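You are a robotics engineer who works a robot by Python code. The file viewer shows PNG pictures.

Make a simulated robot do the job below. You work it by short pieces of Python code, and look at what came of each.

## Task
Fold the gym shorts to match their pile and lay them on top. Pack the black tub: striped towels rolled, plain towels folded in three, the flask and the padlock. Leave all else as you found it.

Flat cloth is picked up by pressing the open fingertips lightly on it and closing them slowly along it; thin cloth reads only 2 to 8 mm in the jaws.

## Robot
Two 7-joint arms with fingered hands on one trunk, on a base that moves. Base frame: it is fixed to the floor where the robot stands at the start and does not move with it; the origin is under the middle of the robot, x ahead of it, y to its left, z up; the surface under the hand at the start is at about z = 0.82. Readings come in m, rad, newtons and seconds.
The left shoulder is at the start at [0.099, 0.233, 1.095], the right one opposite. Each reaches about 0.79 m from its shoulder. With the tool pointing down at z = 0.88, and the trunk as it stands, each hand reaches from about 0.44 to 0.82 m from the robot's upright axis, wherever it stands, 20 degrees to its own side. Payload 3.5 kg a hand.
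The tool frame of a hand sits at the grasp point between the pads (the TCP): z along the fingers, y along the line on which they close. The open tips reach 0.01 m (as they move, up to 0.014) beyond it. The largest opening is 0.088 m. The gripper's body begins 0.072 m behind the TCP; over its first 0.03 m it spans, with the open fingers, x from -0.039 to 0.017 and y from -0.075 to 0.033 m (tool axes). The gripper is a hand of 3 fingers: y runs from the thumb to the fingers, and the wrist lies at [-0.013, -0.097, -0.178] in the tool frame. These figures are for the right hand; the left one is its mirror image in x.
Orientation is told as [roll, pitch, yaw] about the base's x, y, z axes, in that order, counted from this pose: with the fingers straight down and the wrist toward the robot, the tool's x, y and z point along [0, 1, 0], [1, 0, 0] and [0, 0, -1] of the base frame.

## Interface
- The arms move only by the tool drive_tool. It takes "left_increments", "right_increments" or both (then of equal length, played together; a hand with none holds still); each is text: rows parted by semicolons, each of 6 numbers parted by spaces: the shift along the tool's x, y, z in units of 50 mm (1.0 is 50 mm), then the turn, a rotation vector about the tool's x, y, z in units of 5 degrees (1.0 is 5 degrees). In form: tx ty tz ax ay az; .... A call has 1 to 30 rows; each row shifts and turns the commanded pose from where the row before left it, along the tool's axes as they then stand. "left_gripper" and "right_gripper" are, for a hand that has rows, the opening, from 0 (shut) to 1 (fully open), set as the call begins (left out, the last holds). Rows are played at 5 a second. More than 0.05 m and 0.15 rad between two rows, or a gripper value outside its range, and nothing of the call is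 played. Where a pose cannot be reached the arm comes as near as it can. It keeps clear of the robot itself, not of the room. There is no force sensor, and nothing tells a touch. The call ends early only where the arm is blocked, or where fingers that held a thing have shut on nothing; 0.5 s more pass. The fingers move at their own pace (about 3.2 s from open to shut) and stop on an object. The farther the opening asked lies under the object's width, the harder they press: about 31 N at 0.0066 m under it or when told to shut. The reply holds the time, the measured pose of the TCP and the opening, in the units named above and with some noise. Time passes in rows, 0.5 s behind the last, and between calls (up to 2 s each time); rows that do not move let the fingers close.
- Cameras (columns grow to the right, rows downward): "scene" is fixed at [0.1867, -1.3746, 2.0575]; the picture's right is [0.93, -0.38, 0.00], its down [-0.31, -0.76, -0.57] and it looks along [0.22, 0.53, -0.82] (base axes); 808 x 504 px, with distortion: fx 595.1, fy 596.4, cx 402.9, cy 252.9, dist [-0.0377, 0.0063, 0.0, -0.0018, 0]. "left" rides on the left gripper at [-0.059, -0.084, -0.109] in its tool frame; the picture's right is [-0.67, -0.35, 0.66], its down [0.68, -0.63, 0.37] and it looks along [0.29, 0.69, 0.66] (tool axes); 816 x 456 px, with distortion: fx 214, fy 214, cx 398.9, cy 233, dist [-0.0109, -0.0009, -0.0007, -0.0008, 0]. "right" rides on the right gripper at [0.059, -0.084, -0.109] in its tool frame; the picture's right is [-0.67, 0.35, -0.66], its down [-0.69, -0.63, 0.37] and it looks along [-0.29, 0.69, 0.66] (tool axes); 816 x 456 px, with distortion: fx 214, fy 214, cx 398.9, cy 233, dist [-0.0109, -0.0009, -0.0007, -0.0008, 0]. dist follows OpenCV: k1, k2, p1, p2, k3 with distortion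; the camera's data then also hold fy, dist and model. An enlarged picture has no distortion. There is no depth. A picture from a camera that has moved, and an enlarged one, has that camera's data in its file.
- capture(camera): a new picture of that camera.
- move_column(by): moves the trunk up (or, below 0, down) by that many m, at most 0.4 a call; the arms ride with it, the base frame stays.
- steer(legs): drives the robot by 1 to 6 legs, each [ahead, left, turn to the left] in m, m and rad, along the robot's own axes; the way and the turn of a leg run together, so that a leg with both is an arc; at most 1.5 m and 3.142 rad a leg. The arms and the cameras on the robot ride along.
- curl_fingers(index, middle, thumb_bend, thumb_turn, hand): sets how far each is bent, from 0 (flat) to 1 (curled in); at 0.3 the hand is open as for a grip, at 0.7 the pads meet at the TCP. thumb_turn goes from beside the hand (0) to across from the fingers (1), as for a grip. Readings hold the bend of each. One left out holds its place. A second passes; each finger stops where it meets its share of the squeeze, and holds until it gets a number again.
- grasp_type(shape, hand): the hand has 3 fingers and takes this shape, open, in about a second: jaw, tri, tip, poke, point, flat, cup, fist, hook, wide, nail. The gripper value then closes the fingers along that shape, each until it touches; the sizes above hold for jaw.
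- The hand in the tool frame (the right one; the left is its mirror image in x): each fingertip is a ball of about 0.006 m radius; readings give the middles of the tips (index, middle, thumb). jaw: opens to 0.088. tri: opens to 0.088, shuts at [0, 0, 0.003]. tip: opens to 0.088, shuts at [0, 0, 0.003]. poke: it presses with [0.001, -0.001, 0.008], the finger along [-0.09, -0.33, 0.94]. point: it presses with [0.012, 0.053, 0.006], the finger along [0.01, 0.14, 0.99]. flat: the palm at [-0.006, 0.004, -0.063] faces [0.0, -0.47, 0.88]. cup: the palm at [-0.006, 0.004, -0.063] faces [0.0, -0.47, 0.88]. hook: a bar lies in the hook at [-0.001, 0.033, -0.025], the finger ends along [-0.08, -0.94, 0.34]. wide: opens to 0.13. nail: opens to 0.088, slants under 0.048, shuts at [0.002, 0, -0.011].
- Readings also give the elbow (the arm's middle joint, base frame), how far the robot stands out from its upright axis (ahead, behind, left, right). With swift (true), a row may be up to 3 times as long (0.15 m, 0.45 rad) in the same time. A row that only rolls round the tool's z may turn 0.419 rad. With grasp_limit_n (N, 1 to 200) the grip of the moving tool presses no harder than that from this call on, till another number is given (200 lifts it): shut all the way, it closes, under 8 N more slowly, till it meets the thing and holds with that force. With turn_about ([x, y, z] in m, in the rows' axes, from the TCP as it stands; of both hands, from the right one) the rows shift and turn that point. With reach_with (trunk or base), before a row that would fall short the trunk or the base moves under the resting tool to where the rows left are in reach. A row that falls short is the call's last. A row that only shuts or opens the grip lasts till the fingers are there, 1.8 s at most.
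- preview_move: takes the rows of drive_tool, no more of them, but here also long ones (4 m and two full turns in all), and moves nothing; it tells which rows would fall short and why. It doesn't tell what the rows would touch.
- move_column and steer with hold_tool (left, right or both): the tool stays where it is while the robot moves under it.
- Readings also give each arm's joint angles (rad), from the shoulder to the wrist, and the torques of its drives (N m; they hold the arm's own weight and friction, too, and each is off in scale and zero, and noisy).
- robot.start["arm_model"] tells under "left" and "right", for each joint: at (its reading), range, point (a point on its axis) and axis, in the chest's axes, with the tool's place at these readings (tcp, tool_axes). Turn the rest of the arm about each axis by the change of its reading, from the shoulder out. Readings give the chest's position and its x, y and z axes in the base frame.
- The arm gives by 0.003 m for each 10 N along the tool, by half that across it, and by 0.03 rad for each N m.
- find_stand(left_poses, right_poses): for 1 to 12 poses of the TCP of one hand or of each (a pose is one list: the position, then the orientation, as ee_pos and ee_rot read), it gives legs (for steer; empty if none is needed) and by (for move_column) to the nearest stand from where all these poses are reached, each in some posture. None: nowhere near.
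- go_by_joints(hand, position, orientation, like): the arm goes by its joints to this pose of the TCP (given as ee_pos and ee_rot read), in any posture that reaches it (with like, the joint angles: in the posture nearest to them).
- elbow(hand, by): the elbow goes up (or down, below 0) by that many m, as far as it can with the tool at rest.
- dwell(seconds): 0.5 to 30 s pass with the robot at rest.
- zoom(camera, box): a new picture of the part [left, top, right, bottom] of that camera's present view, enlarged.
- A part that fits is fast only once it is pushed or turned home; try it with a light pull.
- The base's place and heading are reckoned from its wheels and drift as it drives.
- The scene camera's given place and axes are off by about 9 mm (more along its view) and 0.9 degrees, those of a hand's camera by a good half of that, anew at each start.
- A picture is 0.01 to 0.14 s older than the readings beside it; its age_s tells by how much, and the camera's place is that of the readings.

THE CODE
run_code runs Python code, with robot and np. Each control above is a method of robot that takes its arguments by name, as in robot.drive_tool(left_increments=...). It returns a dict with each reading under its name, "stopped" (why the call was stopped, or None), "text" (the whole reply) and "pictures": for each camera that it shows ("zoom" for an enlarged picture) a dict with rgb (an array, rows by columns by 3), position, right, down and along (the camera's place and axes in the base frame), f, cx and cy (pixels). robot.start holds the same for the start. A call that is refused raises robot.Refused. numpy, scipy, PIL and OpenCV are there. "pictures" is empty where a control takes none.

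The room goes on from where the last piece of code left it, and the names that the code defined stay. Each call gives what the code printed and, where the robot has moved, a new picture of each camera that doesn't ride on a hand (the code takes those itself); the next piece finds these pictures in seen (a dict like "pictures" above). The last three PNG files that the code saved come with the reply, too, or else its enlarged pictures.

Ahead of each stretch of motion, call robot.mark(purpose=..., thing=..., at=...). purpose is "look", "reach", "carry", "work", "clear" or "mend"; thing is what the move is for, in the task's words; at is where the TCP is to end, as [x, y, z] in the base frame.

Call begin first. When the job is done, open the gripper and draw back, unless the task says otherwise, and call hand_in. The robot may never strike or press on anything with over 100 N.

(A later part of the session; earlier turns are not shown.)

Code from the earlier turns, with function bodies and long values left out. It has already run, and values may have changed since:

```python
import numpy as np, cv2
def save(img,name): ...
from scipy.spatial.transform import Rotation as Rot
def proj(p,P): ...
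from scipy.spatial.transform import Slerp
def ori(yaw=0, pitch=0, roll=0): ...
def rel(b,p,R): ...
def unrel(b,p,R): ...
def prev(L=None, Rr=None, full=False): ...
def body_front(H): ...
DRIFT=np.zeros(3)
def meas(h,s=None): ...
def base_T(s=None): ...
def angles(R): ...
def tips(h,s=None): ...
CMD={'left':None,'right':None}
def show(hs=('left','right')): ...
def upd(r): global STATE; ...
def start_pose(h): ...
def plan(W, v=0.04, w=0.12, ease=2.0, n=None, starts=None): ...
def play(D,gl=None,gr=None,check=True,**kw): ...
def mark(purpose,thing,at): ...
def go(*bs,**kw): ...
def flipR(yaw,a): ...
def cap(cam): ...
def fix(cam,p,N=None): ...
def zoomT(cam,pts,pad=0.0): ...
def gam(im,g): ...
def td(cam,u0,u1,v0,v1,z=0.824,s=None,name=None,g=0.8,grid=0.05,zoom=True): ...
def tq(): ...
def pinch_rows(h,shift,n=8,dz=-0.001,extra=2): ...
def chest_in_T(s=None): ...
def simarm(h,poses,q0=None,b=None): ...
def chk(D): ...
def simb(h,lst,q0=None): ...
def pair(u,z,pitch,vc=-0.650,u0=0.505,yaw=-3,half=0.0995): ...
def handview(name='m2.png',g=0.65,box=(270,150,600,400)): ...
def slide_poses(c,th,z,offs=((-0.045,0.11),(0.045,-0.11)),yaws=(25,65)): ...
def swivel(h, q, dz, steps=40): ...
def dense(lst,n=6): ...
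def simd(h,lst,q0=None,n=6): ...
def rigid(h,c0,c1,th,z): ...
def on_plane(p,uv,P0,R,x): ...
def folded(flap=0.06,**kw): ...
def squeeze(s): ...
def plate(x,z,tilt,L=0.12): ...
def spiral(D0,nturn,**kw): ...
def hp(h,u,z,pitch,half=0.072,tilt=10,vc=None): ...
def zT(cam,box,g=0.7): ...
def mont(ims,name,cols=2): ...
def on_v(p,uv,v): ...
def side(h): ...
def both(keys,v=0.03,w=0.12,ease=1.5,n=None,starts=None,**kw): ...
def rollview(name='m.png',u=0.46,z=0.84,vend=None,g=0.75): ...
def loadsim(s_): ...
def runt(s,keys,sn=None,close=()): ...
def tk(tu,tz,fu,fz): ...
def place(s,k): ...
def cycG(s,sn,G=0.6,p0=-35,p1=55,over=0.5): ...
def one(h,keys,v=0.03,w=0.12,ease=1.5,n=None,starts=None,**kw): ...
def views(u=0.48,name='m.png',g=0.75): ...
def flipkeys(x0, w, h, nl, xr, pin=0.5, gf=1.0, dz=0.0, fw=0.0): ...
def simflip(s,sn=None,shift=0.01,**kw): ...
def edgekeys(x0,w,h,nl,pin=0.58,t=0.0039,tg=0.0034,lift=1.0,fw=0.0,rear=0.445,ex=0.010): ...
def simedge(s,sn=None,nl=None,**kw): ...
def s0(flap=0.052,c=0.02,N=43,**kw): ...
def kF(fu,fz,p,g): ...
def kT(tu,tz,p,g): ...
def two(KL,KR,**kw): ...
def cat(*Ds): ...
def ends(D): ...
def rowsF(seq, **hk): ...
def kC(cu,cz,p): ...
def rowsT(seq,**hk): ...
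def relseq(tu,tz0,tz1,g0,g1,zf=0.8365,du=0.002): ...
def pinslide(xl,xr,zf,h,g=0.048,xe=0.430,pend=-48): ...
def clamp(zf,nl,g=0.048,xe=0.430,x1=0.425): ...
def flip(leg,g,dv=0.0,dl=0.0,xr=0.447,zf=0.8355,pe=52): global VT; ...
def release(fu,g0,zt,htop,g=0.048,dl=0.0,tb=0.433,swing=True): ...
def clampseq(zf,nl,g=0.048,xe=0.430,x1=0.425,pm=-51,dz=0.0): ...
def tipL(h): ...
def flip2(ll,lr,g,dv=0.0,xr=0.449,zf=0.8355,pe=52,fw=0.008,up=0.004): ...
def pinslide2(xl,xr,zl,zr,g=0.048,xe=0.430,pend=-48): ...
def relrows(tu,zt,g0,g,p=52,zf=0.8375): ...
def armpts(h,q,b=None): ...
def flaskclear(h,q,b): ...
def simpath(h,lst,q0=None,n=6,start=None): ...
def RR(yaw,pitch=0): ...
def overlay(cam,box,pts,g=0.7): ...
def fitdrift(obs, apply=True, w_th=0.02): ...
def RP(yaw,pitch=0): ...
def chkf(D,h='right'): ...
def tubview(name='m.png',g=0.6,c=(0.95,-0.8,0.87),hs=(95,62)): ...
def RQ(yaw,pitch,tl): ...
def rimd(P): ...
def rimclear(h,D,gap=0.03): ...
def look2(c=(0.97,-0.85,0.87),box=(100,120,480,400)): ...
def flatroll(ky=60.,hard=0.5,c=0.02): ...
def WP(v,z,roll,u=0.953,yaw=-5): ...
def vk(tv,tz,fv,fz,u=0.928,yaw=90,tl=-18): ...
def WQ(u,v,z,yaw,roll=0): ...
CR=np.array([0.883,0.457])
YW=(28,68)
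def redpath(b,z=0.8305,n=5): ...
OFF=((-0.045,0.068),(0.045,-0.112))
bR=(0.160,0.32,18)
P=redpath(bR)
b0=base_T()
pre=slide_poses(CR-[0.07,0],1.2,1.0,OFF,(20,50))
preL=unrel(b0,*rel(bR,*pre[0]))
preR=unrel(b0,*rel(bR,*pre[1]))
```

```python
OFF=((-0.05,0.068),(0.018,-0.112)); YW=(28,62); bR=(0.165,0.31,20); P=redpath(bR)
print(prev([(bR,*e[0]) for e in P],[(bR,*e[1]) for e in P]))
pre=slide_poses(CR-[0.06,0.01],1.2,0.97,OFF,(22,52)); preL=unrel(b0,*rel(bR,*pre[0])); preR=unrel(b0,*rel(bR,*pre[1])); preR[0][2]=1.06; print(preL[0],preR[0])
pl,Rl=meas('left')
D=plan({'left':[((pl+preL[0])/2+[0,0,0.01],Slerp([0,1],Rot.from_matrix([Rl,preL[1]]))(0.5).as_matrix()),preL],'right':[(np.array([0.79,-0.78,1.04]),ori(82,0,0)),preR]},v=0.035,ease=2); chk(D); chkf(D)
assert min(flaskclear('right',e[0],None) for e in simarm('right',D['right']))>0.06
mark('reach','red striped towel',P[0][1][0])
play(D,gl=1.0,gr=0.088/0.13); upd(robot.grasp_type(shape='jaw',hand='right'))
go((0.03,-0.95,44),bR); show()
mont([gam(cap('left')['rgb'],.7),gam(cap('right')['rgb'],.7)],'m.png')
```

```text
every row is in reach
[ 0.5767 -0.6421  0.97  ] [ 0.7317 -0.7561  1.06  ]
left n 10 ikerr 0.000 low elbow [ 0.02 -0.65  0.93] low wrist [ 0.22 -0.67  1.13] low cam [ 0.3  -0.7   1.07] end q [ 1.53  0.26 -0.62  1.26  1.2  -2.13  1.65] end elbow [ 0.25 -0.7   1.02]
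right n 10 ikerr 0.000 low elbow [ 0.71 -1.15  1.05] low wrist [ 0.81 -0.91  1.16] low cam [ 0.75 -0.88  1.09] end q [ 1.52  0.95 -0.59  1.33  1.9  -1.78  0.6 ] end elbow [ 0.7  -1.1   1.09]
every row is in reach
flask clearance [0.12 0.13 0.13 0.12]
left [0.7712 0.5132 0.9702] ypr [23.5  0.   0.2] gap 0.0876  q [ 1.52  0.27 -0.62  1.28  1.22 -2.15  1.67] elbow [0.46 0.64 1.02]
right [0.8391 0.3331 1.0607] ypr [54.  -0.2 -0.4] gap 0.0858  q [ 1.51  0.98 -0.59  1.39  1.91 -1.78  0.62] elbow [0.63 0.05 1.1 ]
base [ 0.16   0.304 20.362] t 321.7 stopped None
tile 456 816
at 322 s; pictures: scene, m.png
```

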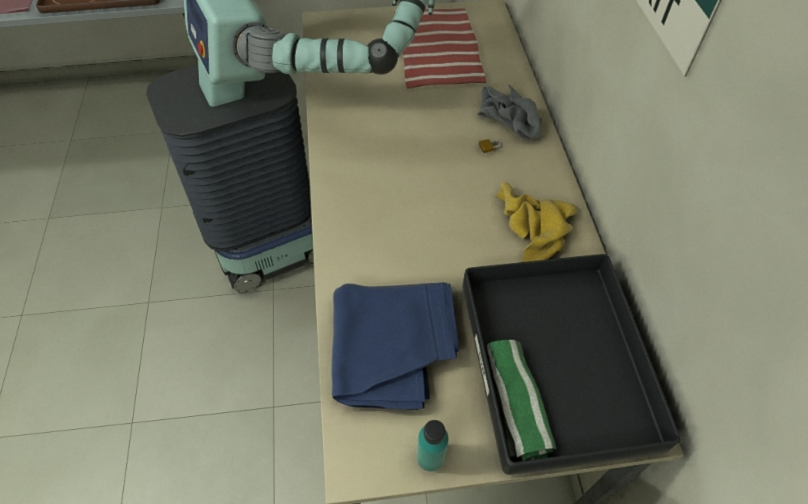

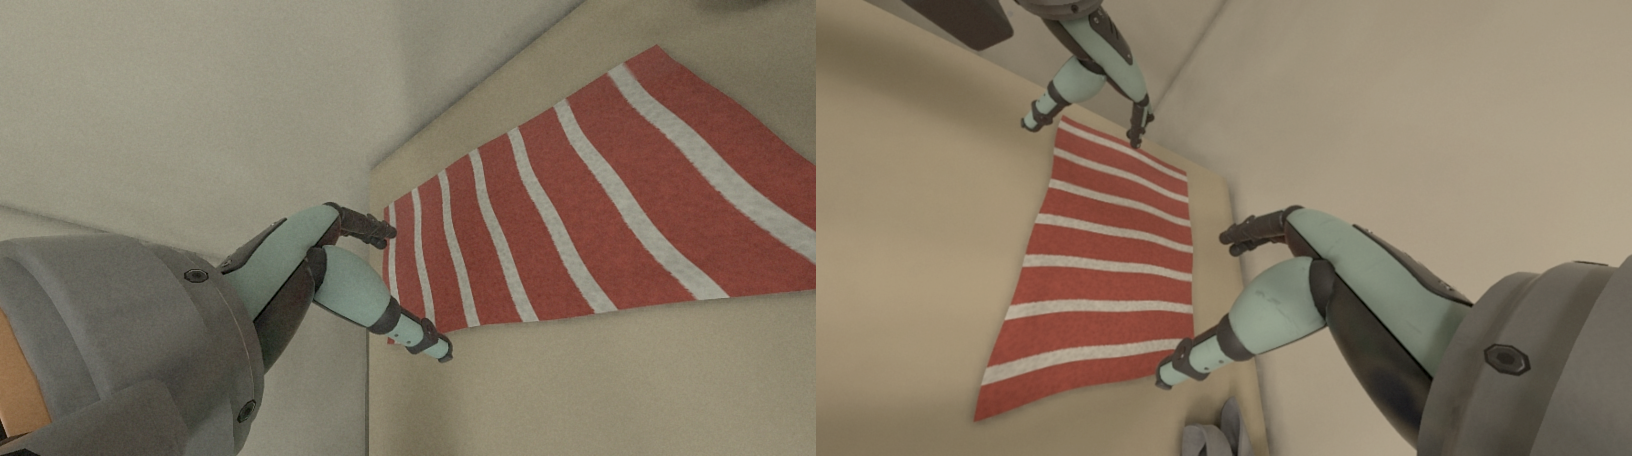

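```python
PL=cap('left'); PR=cap('right')
obs=[('see',PR,[158.5,421],[0.745,0.240,0.824]),('see',PR,[246,115],[0.755,0.670,0.824]),('see',PR,[371,172],[1.013,0.664,0.824]),('see',PL,[657,45],[1.007,0.242,0.824]),('see',PL,[388,345],[0.755,0.670,0.824]),('see',PL,[384,208],[1.013,0.664,0.824])]
fitdrift(obs)
p=cap('scene'); c=proj(p,[0.84,-0.83,0.85])[0]; ZS,b=zT('scene',[int(c[0]-80),int(c[1]-68),int(c[0]+80),int(c[1]+68)],0.6); save(b,'m.png')
td('scene',0.76,0.96,-0.99,-0.62,z=0.852,s=2600,g=0.6,name='t0.png');
```

```text
drift mm [ 9.1 -4.7] deg -0.18 res mm [ 4.3 -0.6  0.  -0.6  1.2  1.2  1.8 -2.  -0.7 -0.1  0.2 -0.3 -3.3  1.2  0.8 -0.1 -1.3 -1.4 -0.1]
[-0.0183  0.0071  0.027 ] [ 0.1693  0.2994 20.1865]
at 322 s; pictures: m.png, t0.png
```

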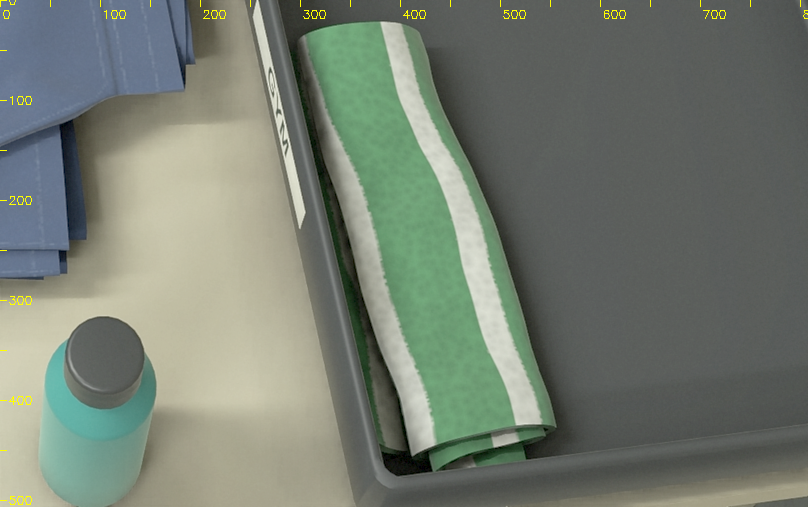

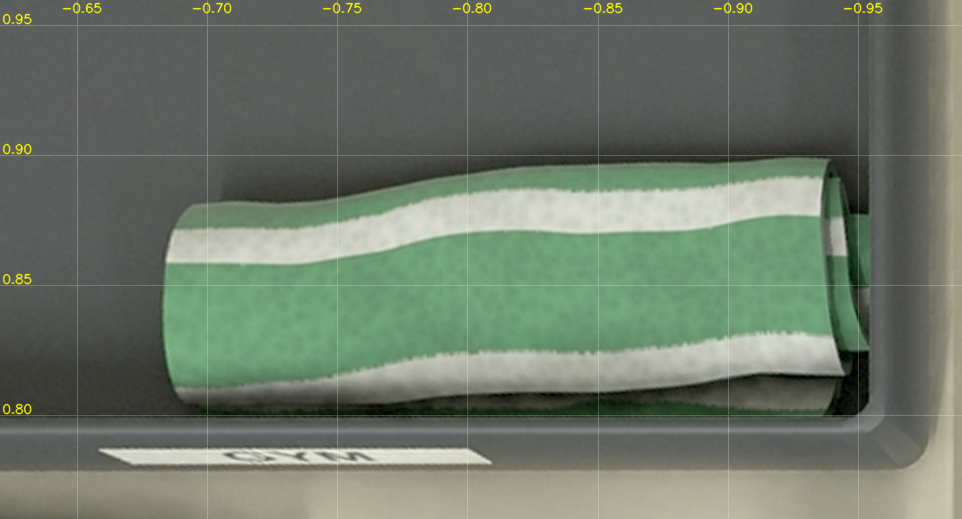

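```python
bR=base_T(); P=redpath(bR,n=7)
up=slide_poses(CR-[0.006,0],1.2,0.875,OFF,YW)
D1=plan({'left':[up[0],P[0][0]],'right':[up[1],P[0][1]]},v=[0.035,0.012],ease=1.5)
D2=plan({'left':[e[0] for e in P[1:]],'right':[e[1] for e in P[1:]]},v=0.016,w=0.075,ease=2,starts=ends(D1))
chk(cat(D1,D2)); print(P[-1][0][0],P[-1][1][0])
mark('reach','red striped towel',P[0][1][0]); play(D1); show(); print(tips('left').round(4),tips('right').round(4))
```

```text
left n 32 ikerr 0.000 low elbow [0.43 0.69 0.98] low wrist [0.74 0.66 1.01] low cam [0.79 0.43 0.94] end q [ 1.42  0.36 -0.61  0.68  1.67 -1.36 -0.34] end elbow [0.46 0.66 1.  ]
right n 32 ikerr 0.000 low elbow [0.59 0.18 0.91] low wrist [0.87 0.25 1.01] low cam [0.81 0.3  0.94] end q [ 1.16  0.29 -0.88  1.75  1.55 -2.83  2.84] end elbow [0.59 0.19 0.92]
every row is in reach
[0.8082 0.5875 0.8305] [0.6627 0.4616 0.8305]
left [0.8313 0.524  0.8316] ypr [28.9 -0.   0.2] gap 0.0876  err(mm) [-0.3  0.   1.1] q [ 1.47  0.15 -0.78  0.83  0.87 -1.58  1.48] elbow [0.47 0.59 1.  ]
right [0.9029 0.3463 0.8323] ypr [63.1 -0.3 -0.2] gap 0.0858  err(mm) [-0.4  0.9  1.8] q [ 1.22  0.69 -0.56  1.    1.62 -1.33 -0.08] elbow [0.63 0.09 0.98]
base [ 0.169  0.299 20.181] t 324.2 stopped None
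[[0.8768 0.5429 0.8292]
 [0.8704 0.5558 0.8287]
 [0.7864 0.5    0.8305]] [[0.9208 0.3938 0.8302]
 [0.9344 0.387  0.8299]
 [0.8801 0.3021 0.8313]]
at 324 s; pictures: scene
```

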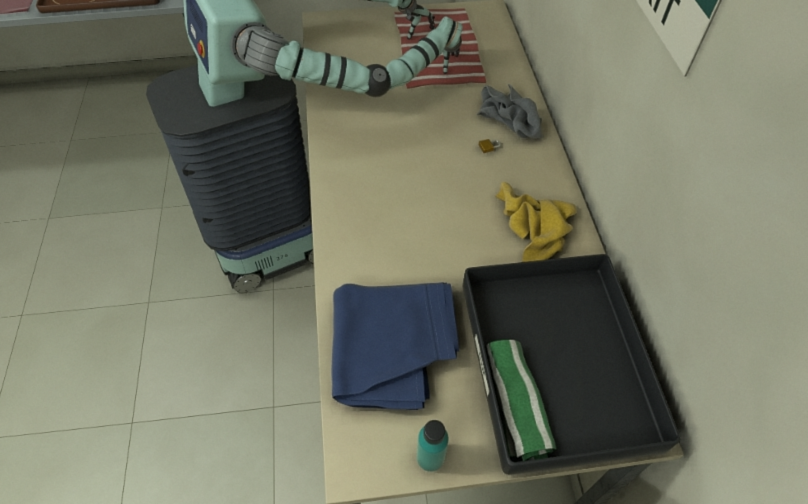

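```python
P=redpath(bR,z=0.8293,n=7)
D2=plan({'left':[e[0] for e in P],'right':[e[1] for e in P]},v=[0.002]+[0.016]*6,w=0.075,ease=2)
mark('work','red striped towel',P[-1][1][0]); play(D2); show(); td('scene',0.40,1.15,0.1,0.75,z=0.824,s=1200,g=0.8,name='t0.png');
```

```text
left [0.8077 0.589  0.831 ] ypr [-41.8  -0.6   0.1] gap 0.078  err(mm) [-0.5  1.5  1.7] q [ 1.41  0.37 -0.59  0.71  1.66 -1.36 -0.33] elbow [0.45 0.66 1.  ]
right [0.6632 0.4638 0.8317] ypr [-7.6 -0.7  0. ] gap 0.0757  err(mm) [0.5 2.2 2.4] q [ 1.2   0.32 -0.92  1.76  1.57 -2.8   2.87] elbow [0.6  0.19 0.93]
base [ 0.169  0.299 20.186] t 328.9 stopped None
at 329 s; pictures: scene, t0.png
```

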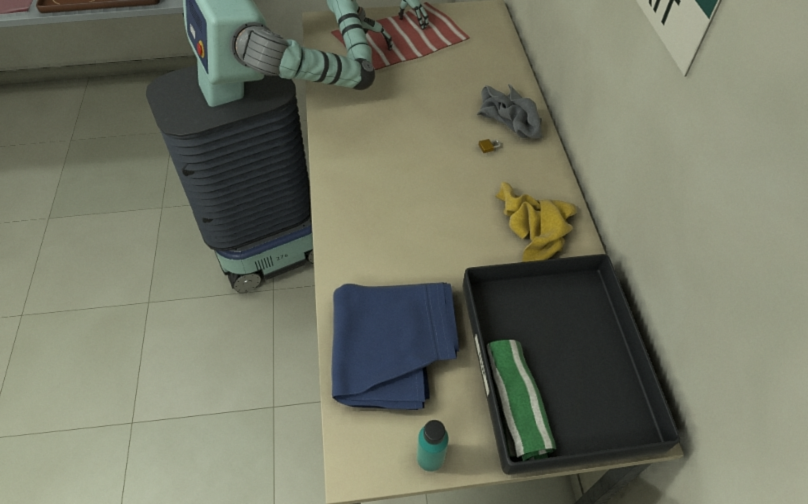

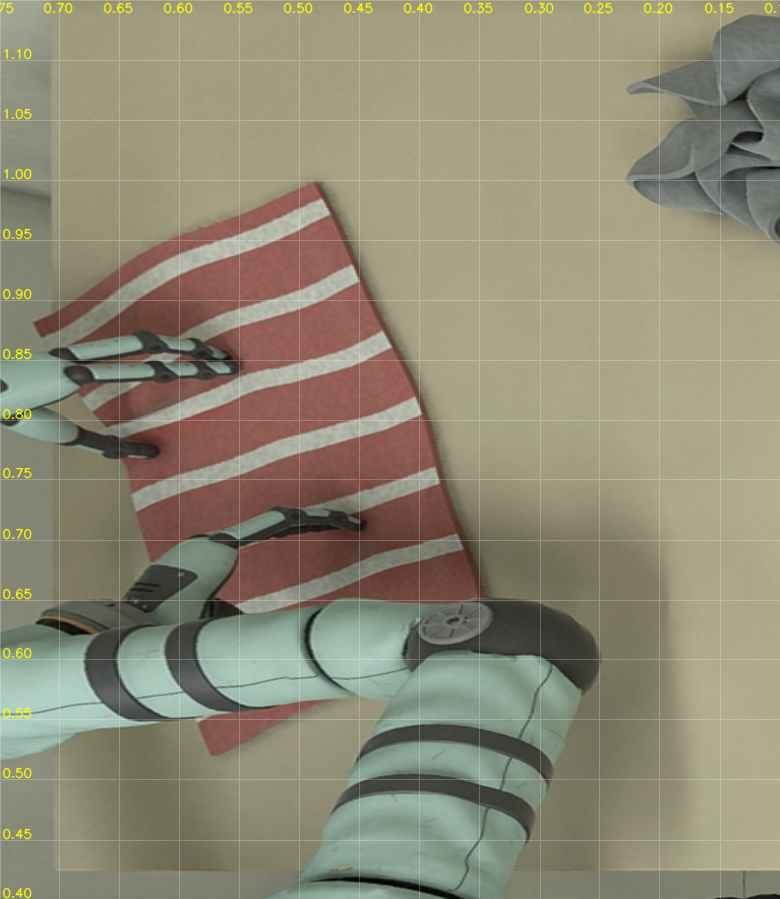

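```python
mark('work','red striped towel',[0.50,-0.02,0.83]); go((-0.022,0.0,0)); show(); td('scene',0.36,0.95,-0.25,0.25,z=0.824,s=1500,g=0.8,name='t0.png')
mont([gam(cap('left')['rgb'],.7),gam(cap('right')['rgb'],.7)],'m.png')
```

```text
left [0.6782 0.0482 0.8313] ypr [-62.2  -0.5   0.1] gap 0.0777  q [ 1.41  0.37 -0.59  0.71  1.66 -1.37 -0.33] elbow [0.37 0.24 1.  ]
right [ 0.4987 -0.0184  0.8316] ypr [-28.   -0.6  -0.1] gap 0.0754  q [ 1.21  0.32 -0.93  1.76  1.58 -2.81  2.88] elbow [ 0.34 -0.25  0.93]
base [-0.019 -0.005 -0.048] t 331.9 stopped None
tile 456 816
at 332 s; pictures: scene, t0.png, m.png
```

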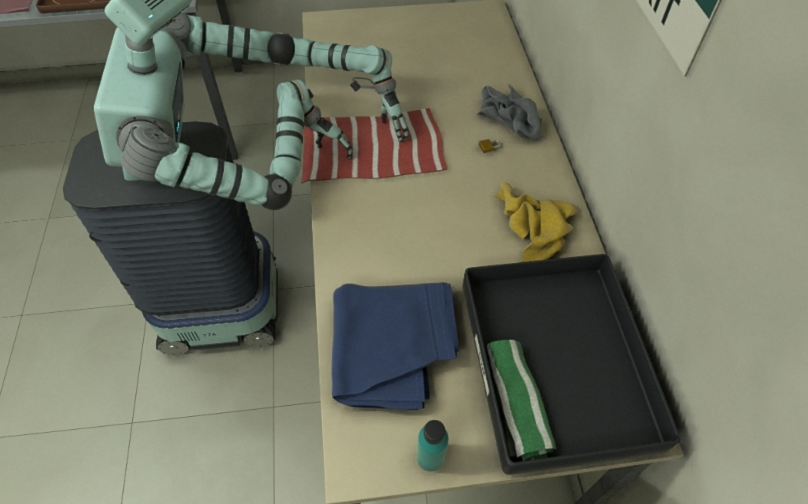

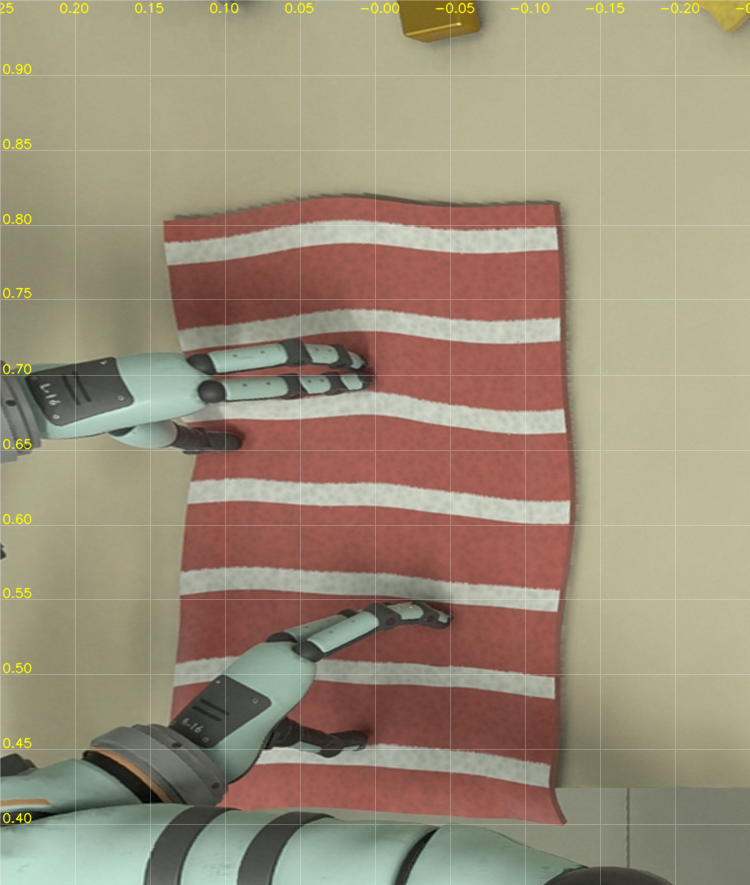

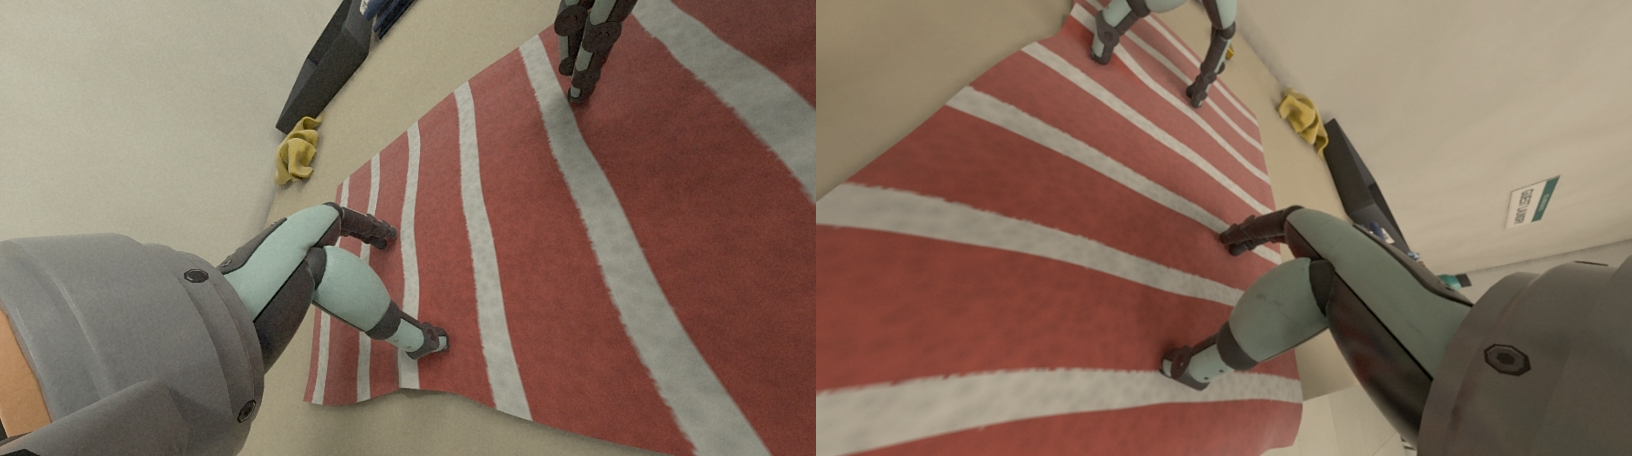

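```python
a=td('left',0.50,0.86,-0.17,0.18,z=0.824,s=1500,g=0.8,name='t1.png'); b=td('right',0.38,0.74,-0.17,0.18,z=0.824,s=1500,g=0.8,name='t2.png')
print(type(a),getattr(a,'shape',None))
```

```text
<class 'numpy.ndarray'> (540, 525, 3)
at 335 s; pictures: t1.png, t2.png
```

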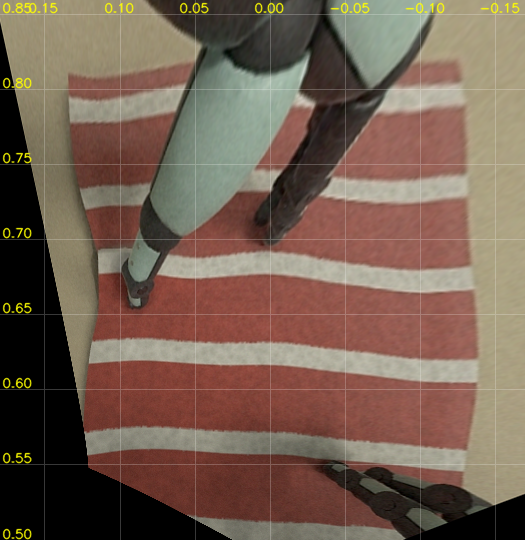

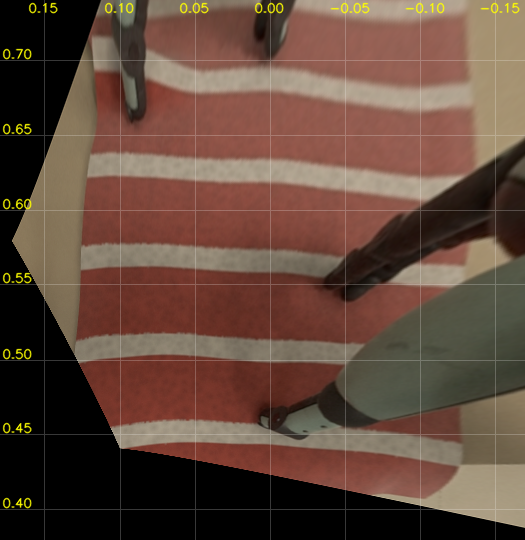

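```python
DRIFT[:2]+=[-0.005,0.0055]; CMD['left']=CMD['right']=None
c0=(0.42,0.008); c1=(0.410,0.004)
D=plan({h:[rigid(h,c0,c1,1.6,0.8293)] for h in ('left','right')},v=0.005,ease=1.0); play(D)
VT=0.006
pl,Rl=start_pose('left'); pr,Rr=start_pose('right')
W={'left':[(pl+[-0.004,0.004,0.035],Rl),(np.array([0.56,0.10,0.90]),ori(-30,-10,-5)),hp('left',0.45,0.885,-26),hp('left',0.415,0.858,-36)],
   'right':[(pr+[-0.002,-0.002,0.035],Rr),(np.array([0.475,-0.05,0.885]),ori(-14,-12,5)),hp('right',0.44,0.88,-26),hp('right',0.415,0.858,-36)]}
D=plan(W,v=0.03,w=0.13,ease=1.5); chk(D)
mark('reach','red striped towel',[0.415,VT,0.858]); play(D,gl=0.68,gr=0.68); show(); views(u=0.43)
```

```text
left n 13 ikerr 0.000 low elbow [0.21 0.39 0.85] low wrist [0.23 0.12 0.94] low cam [0.28 0.04 0.9 ] end q [ 0.63  0.68 -1.    2.47  0.1  -1.83  1.88] end elbow [0.21 0.39 0.85]
right n 13 ikerr 0.000 low elbow [ 0.28 -0.39  0.92] low wrist [ 0.24 -0.11  0.94] low cam [ 0.28 -0.03  0.9 ] end q [ 0.97  0.8  -1.32  2.47  0.3  -2.07  2.32] end elbow [ 0.28 -0.39  0.92]
every row is in reach
left [0.4148 0.078  0.8577] ypr [  0.2 -35.8 -10.2] gap 0.0629  err(mm) [-0.2  0.  -0.3] q [ 0.61  0.67 -0.98  2.49  0.09 -1.82  1.84] elbow [0.2  0.39 0.85]
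right [ 0.4154 -0.0671  0.8575] ypr [  0.2 -35.8  10.1] gap 0.0612  err(mm) [ 0.4 -1.1 -0.5] q [ 1.04  0.81 -1.38  2.48  0.35 -2.12  2.4 ] elbow [ 0.29 -0.39  0.94]
base [-0.024  0.    -0.043] t 341.9 stopped None
tile 507 816
at 342 s; pictures: scene, t0.png, m.png
```

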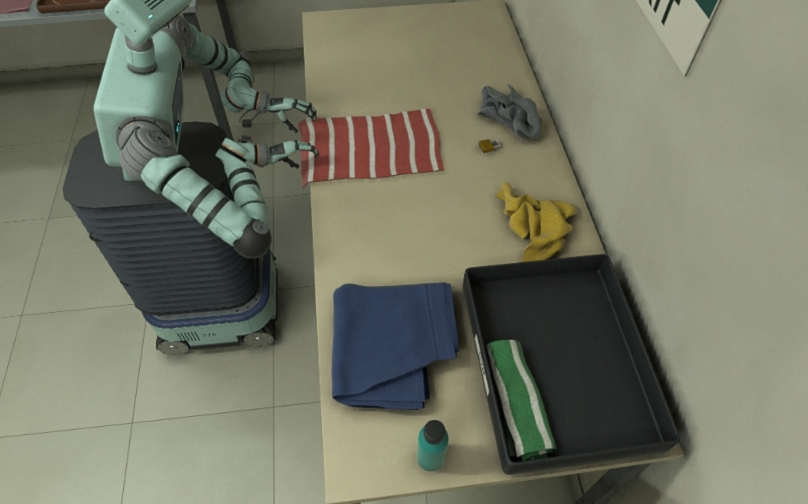

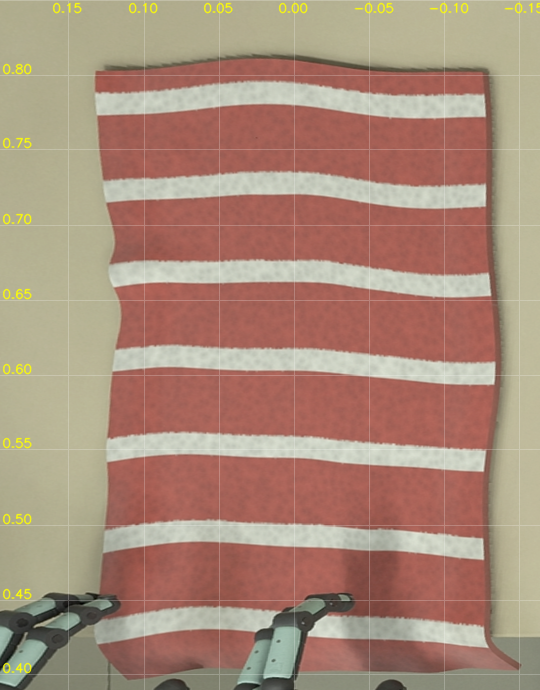

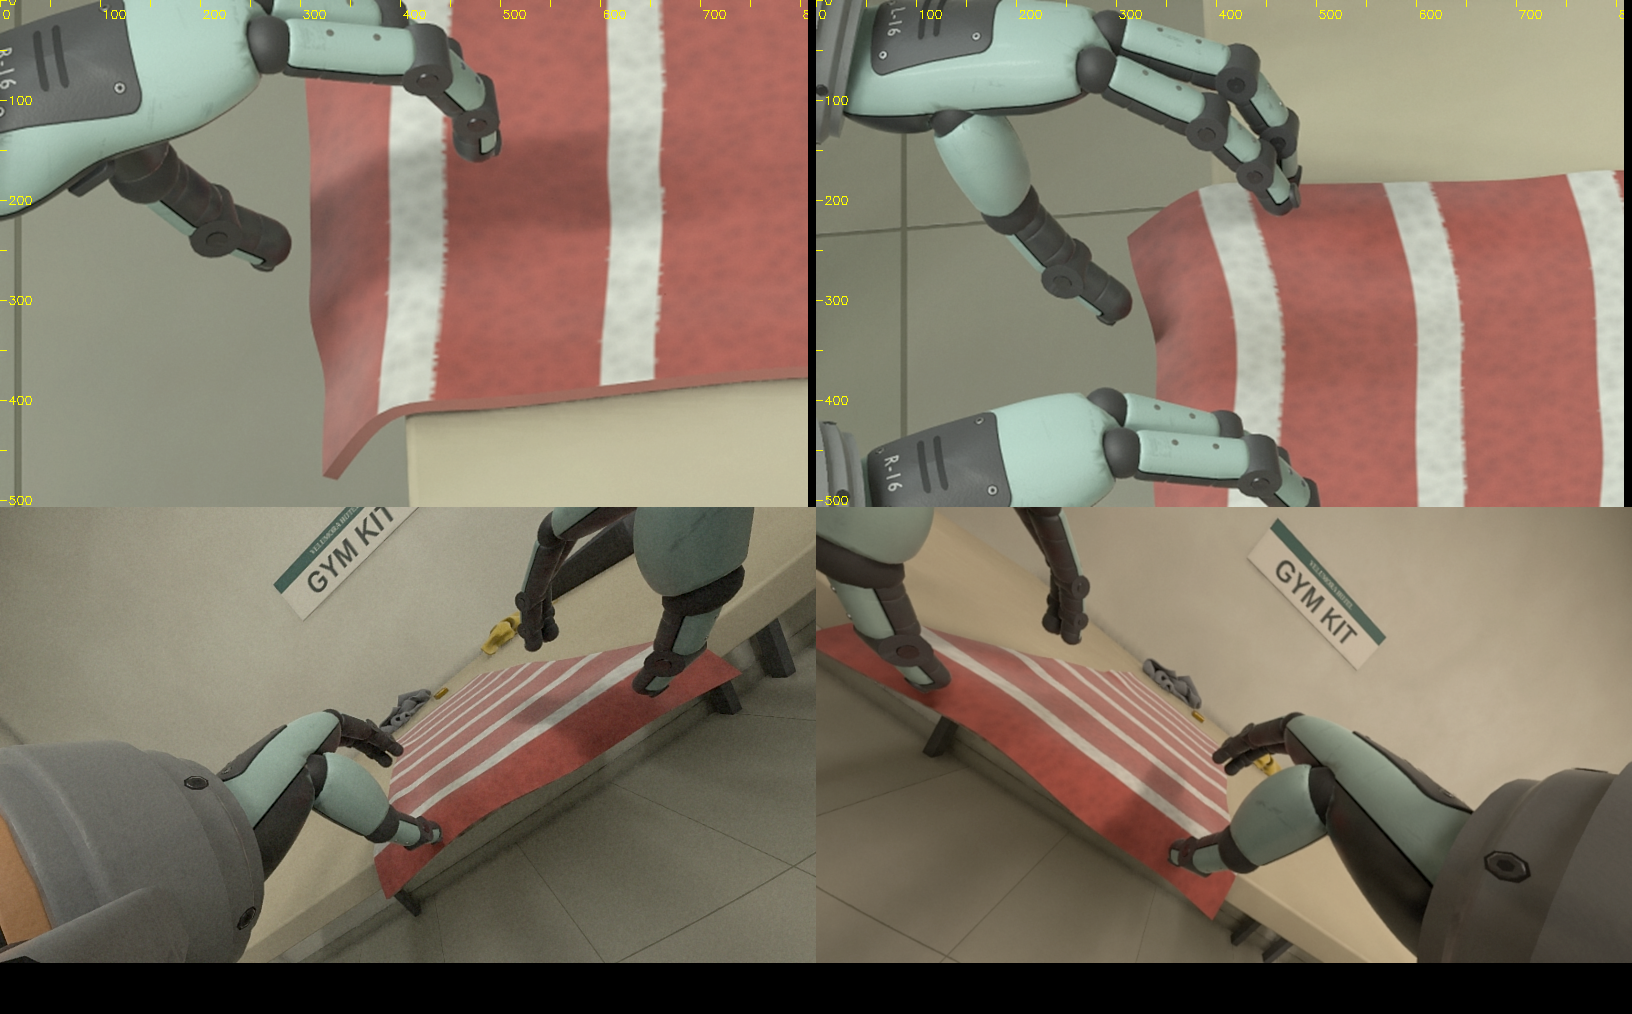

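```python
VT=0.001
D=both([(0.404,0.815,-47),(0.433,0.814,-47)],v=0.016,w=0.12,ease=1.2); D2=both([(0.416,0.829,-46)],n=11,ease=0.5,starts=ends(D)); chk(cat(D,D2))
mark('reach','red striped towel',[0.416,VT,0.829]); play(D); print(tips('left').round(3),tips('right').round(3)); play(D2,gl=0,gr=0,grasp_limit_n=10); show(); print(tips('left').round(4),tips('right').round(4),tipL('left'),tipL('right')); views(u=0.43)
```

```text
left n 17 ikerr 0.000 low elbow [0.18 0.4  0.85] low wrist [0.23 0.12 0.86] low cam [0.29 0.03 0.83] end q [ 0.59  0.7  -1.16  2.34 -0.31 -1.67  1.98] end elbow [0.19 0.4  0.85]
right n 17 ikerr 0.000 low elbow [ 0.27 -0.39  0.92] low wrist [ 0.23 -0.11  0.86] low cam [ 0.29 -0.03  0.83] end q [ 1.02  0.8  -1.57  2.35  0.   -2.08  2.5 ] end elbow [ 0.28 -0.39  0.93]
every row is in reach
[[0.46  0.067 0.838]
 [0.461 0.08  0.837]
 [0.411 0.07  0.785]] [[ 0.459 -0.066  0.839]
 [ 0.461 -0.08   0.837]
 [ 0.41  -0.071  0.785]]
left [0.4156 0.0708 0.8287] ypr [  0.3 -45.9 -10.3] gap 0.0  err(mm) [-0.4 -2.2 -0.3] q [ 0.59  0.7  -1.17  2.35 -0.31 -1.68  1.99] elbow [0.19 0.4  0.85]
right [ 0.4158 -0.0718  0.8297] ypr [  0.  -46.    9.9] gap 0.0  err(mm) [-0.2 -0.8  0.7] q [ 1.01  0.8  -1.56  2.36  0.   -2.09  2.49] elbow [ 0.28 -0.39  0.92]
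base [-0.024  0.    -0.043] t 347.0 stopped None
[[0.4189 0.0654 0.8285]
 [0.4238 0.0789 0.8274]
 [0.4104 0.0704 0.8182]] [[ 0.4208 -0.0649  0.8296]
 [ 0.4247 -0.0803  0.829 ]
 [ 0.4116 -0.0709  0.8192]] 0.014791720657178408 0.0151833790705495
tile 507 816
at 348 s; pictures: scene, t0.png, m.png
```

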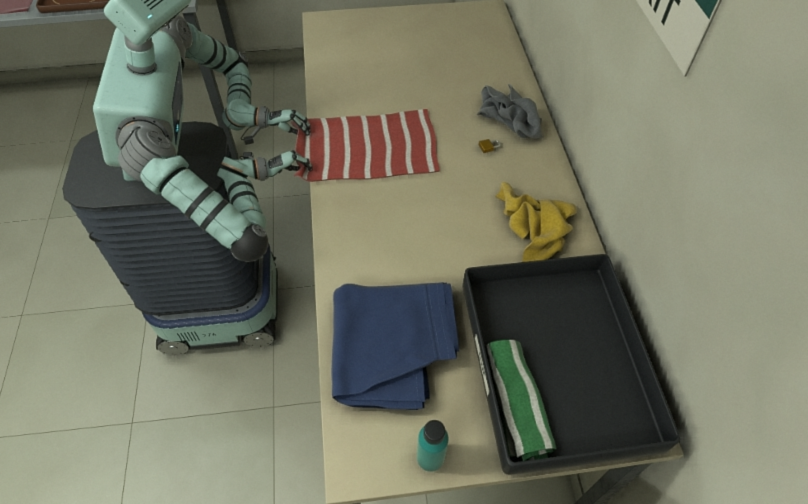

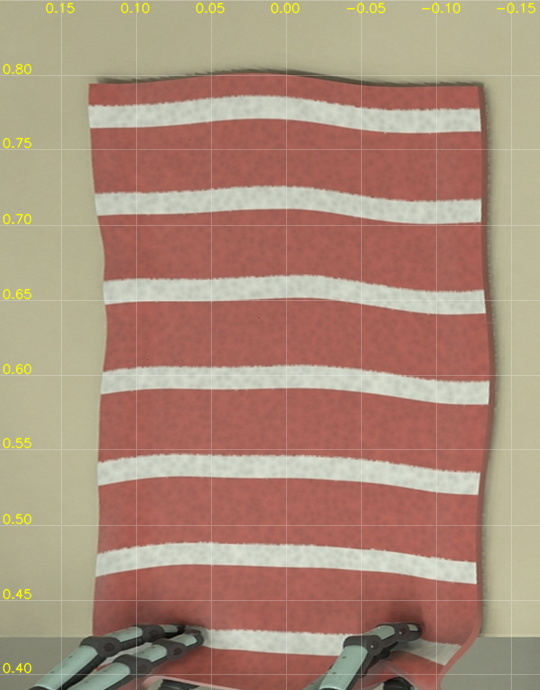

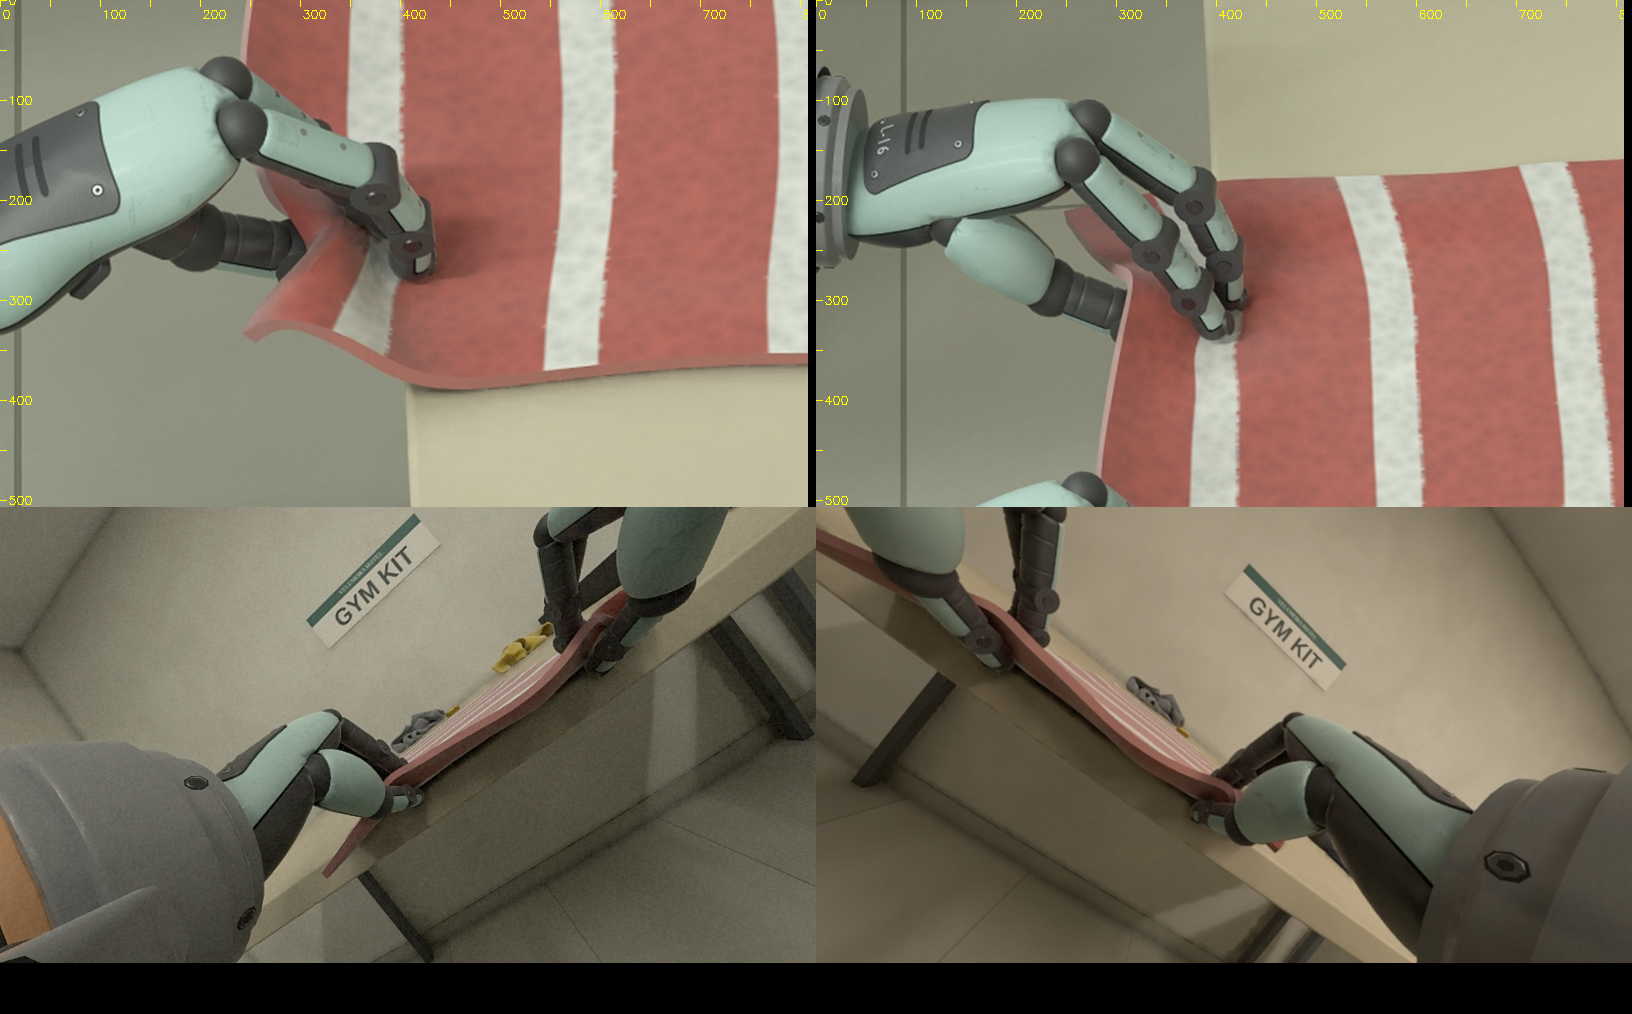

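```python
D=both([(0.409,0.829,-46),(0.401,0.830,-46)],n=4,ease=0.8); D2=both([(0.4005,0.8305,-46)],n=3,starts=ends(D)); chk(cat(D,D2))
play(D,gl=0.013/0.088,gr=0.013/0.088); play(D2,gl=0,gr=0); show(); print(tips('left').round(4),tips('right').round(4),tipL('left'),tipL('right')); views(u=0.42)
```

```text
left n 7 ikerr 0.000 low elbow [0.18 0.4  0.85] low wrist [0.22 0.12 0.88] low cam [0.27 0.03 0.85] end q [ 0.57  0.7  -1.19  2.38 -0.34 -1.7   1.98] end elbow [0.18 0.4  0.85]
right n 7 ikerr 0.000 low elbow [ 0.27 -0.39  0.92] low wrist [ 0.22 -0.11  0.88] low cam [ 0.27 -0.03  0.85] end q [ 0.98  0.79 -1.58  2.39 -0.01 -2.12  2.49] end elbow [ 0.27 -0.39  0.92]
every row is in reach
left [0.4007 0.0711 0.829 ] ypr [  0.3 -45.8 -10.3] gap 0.0  err(mm) [ 0.2 -1.9 -1.5] q [ 0.56  0.69 -1.18  2.38 -0.34 -1.7   1.98] elbow [0.18 0.4  0.84]
right [ 0.4014 -0.071   0.8299] ypr [  0.  -45.9  10. ] gap 0.0  err(mm) [ 0.9  0.  -0.6] q [ 0.98  0.78 -1.58  2.39 -0.01 -2.14  2.49] elbow [ 0.27 -0.39  0.92]
base [-0.024  0.    -0.043] t 351.3 stopped None
[[0.4061 0.0661 0.8298]
 [0.4051 0.0797 0.8251]
 [0.3973 0.0703 0.82  ]] [[ 0.4054 -0.0648  0.829 ]
 [ 0.4072 -0.0796  0.8278]
 [ 0.3977 -0.0714  0.8219]] 0.011414683526055382 0.010755115062146044
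tile 507 816
at 351 s; pictures: scene, t0.png, m.png
```

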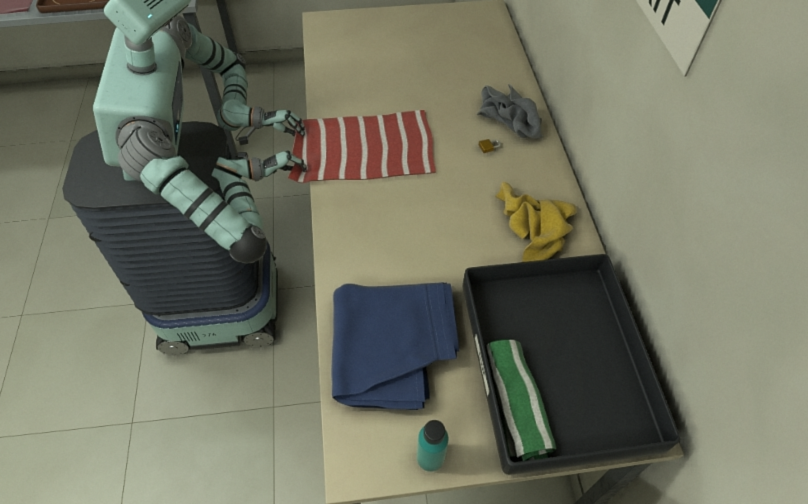

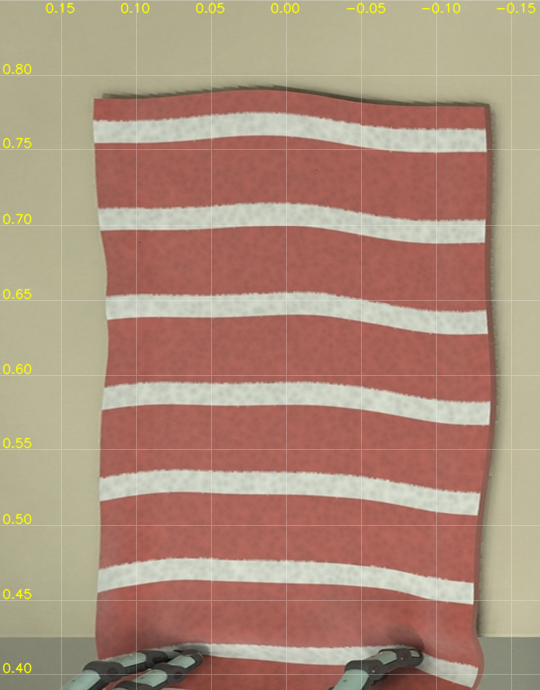

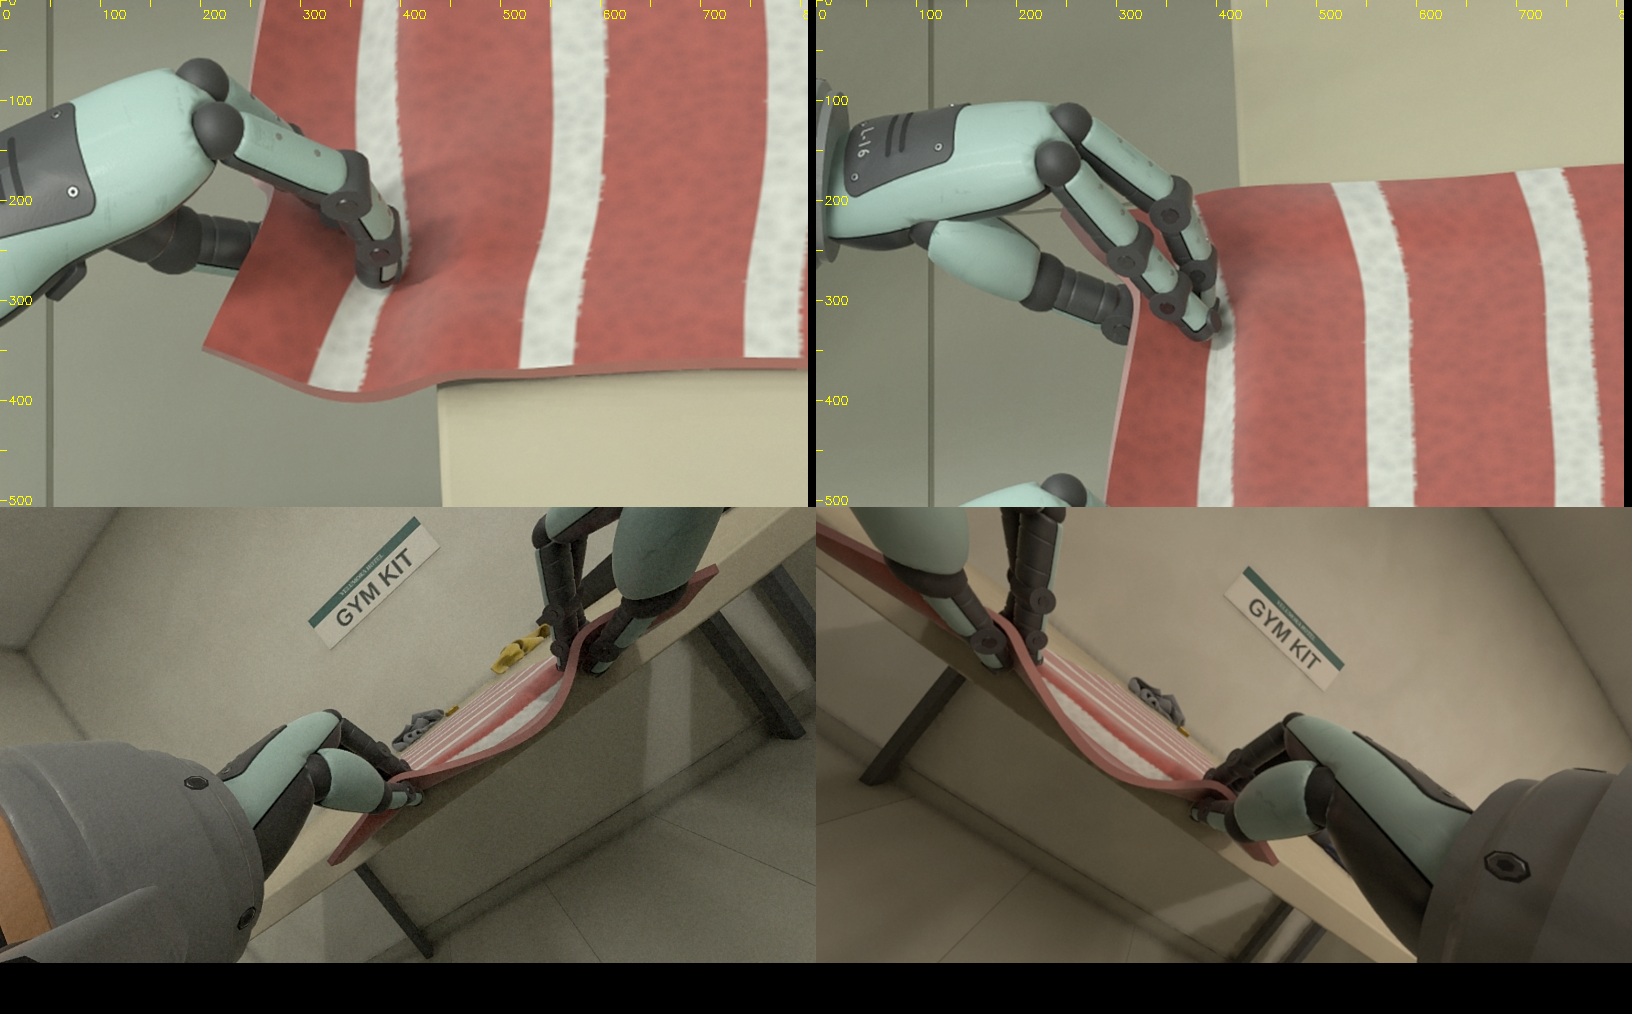

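```python
K=[kC(0.409,0.841,-16),kC(0.424,0.848,18),kF(0.4415,0.8350,52,0.002)]
D=both(K,v=0.015,w=0.145,ease=1.3,half=0.0745); chk(D)
mark('work','red striped towel',[K[-1][0],VT,K[-1][1]]); play(D); show(); print(tips('left').round(4),tips('right').round(4)); views(u=0.45)
```

```text
left n 14 ikerr 0.000 low elbow [0.21 0.27 0.81] low wrist [0.21 0.12 0.89] low cam [0.26 0.03 0.86] end q [ 1.11  0.48 -0.56  1.54  2.38 -2.71  2.28] end elbow [0.32 0.31 0.93]
right n 14 ikerr 0.000 low elbow [ 0.26 -0.4   0.9 ] low wrist [ 0.21 -0.11  0.89] low cam [ 0.26 -0.03  0.86] end q [ 1.25  0.66 -0.85  1.55  2.27 -2.23  1.97] end elbow [ 0.34 -0.34  0.98]
every row is in reach
left [0.4402 0.0731 0.8418] ypr [  0.   52.1 -10.4] gap 0.0  err(mm) [ 0.6 -2.4 -0.6] q [ 1.17  0.58 -0.7   1.57  2.3  -2.44  2.12] elbow [0.33 0.33 0.95]
right [ 0.4395 -0.0732  0.8424] ypr [ 0.  52.1 10.1] gap 0.0  err(mm) [-0.   0.3  0. ] q [ 1.39  0.76 -1.07  1.58  2.28 -1.97  1.84] elbow [ 0.35 -0.35  1.02]
base [-0.024  0.    -0.043] t 354.6 stopped None
[[0.4397 0.0676 0.8396]
 [0.435  0.0816 0.8391]
 [0.4313 0.0723 0.848 ]] [[ 0.4383 -0.0665  0.8402]
 [ 0.4362 -0.0832  0.8386]
 [ 0.4306 -0.0741  0.8484]]
tile 507 816
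at 355 s; pictures: scene, t0.png, m.png
```

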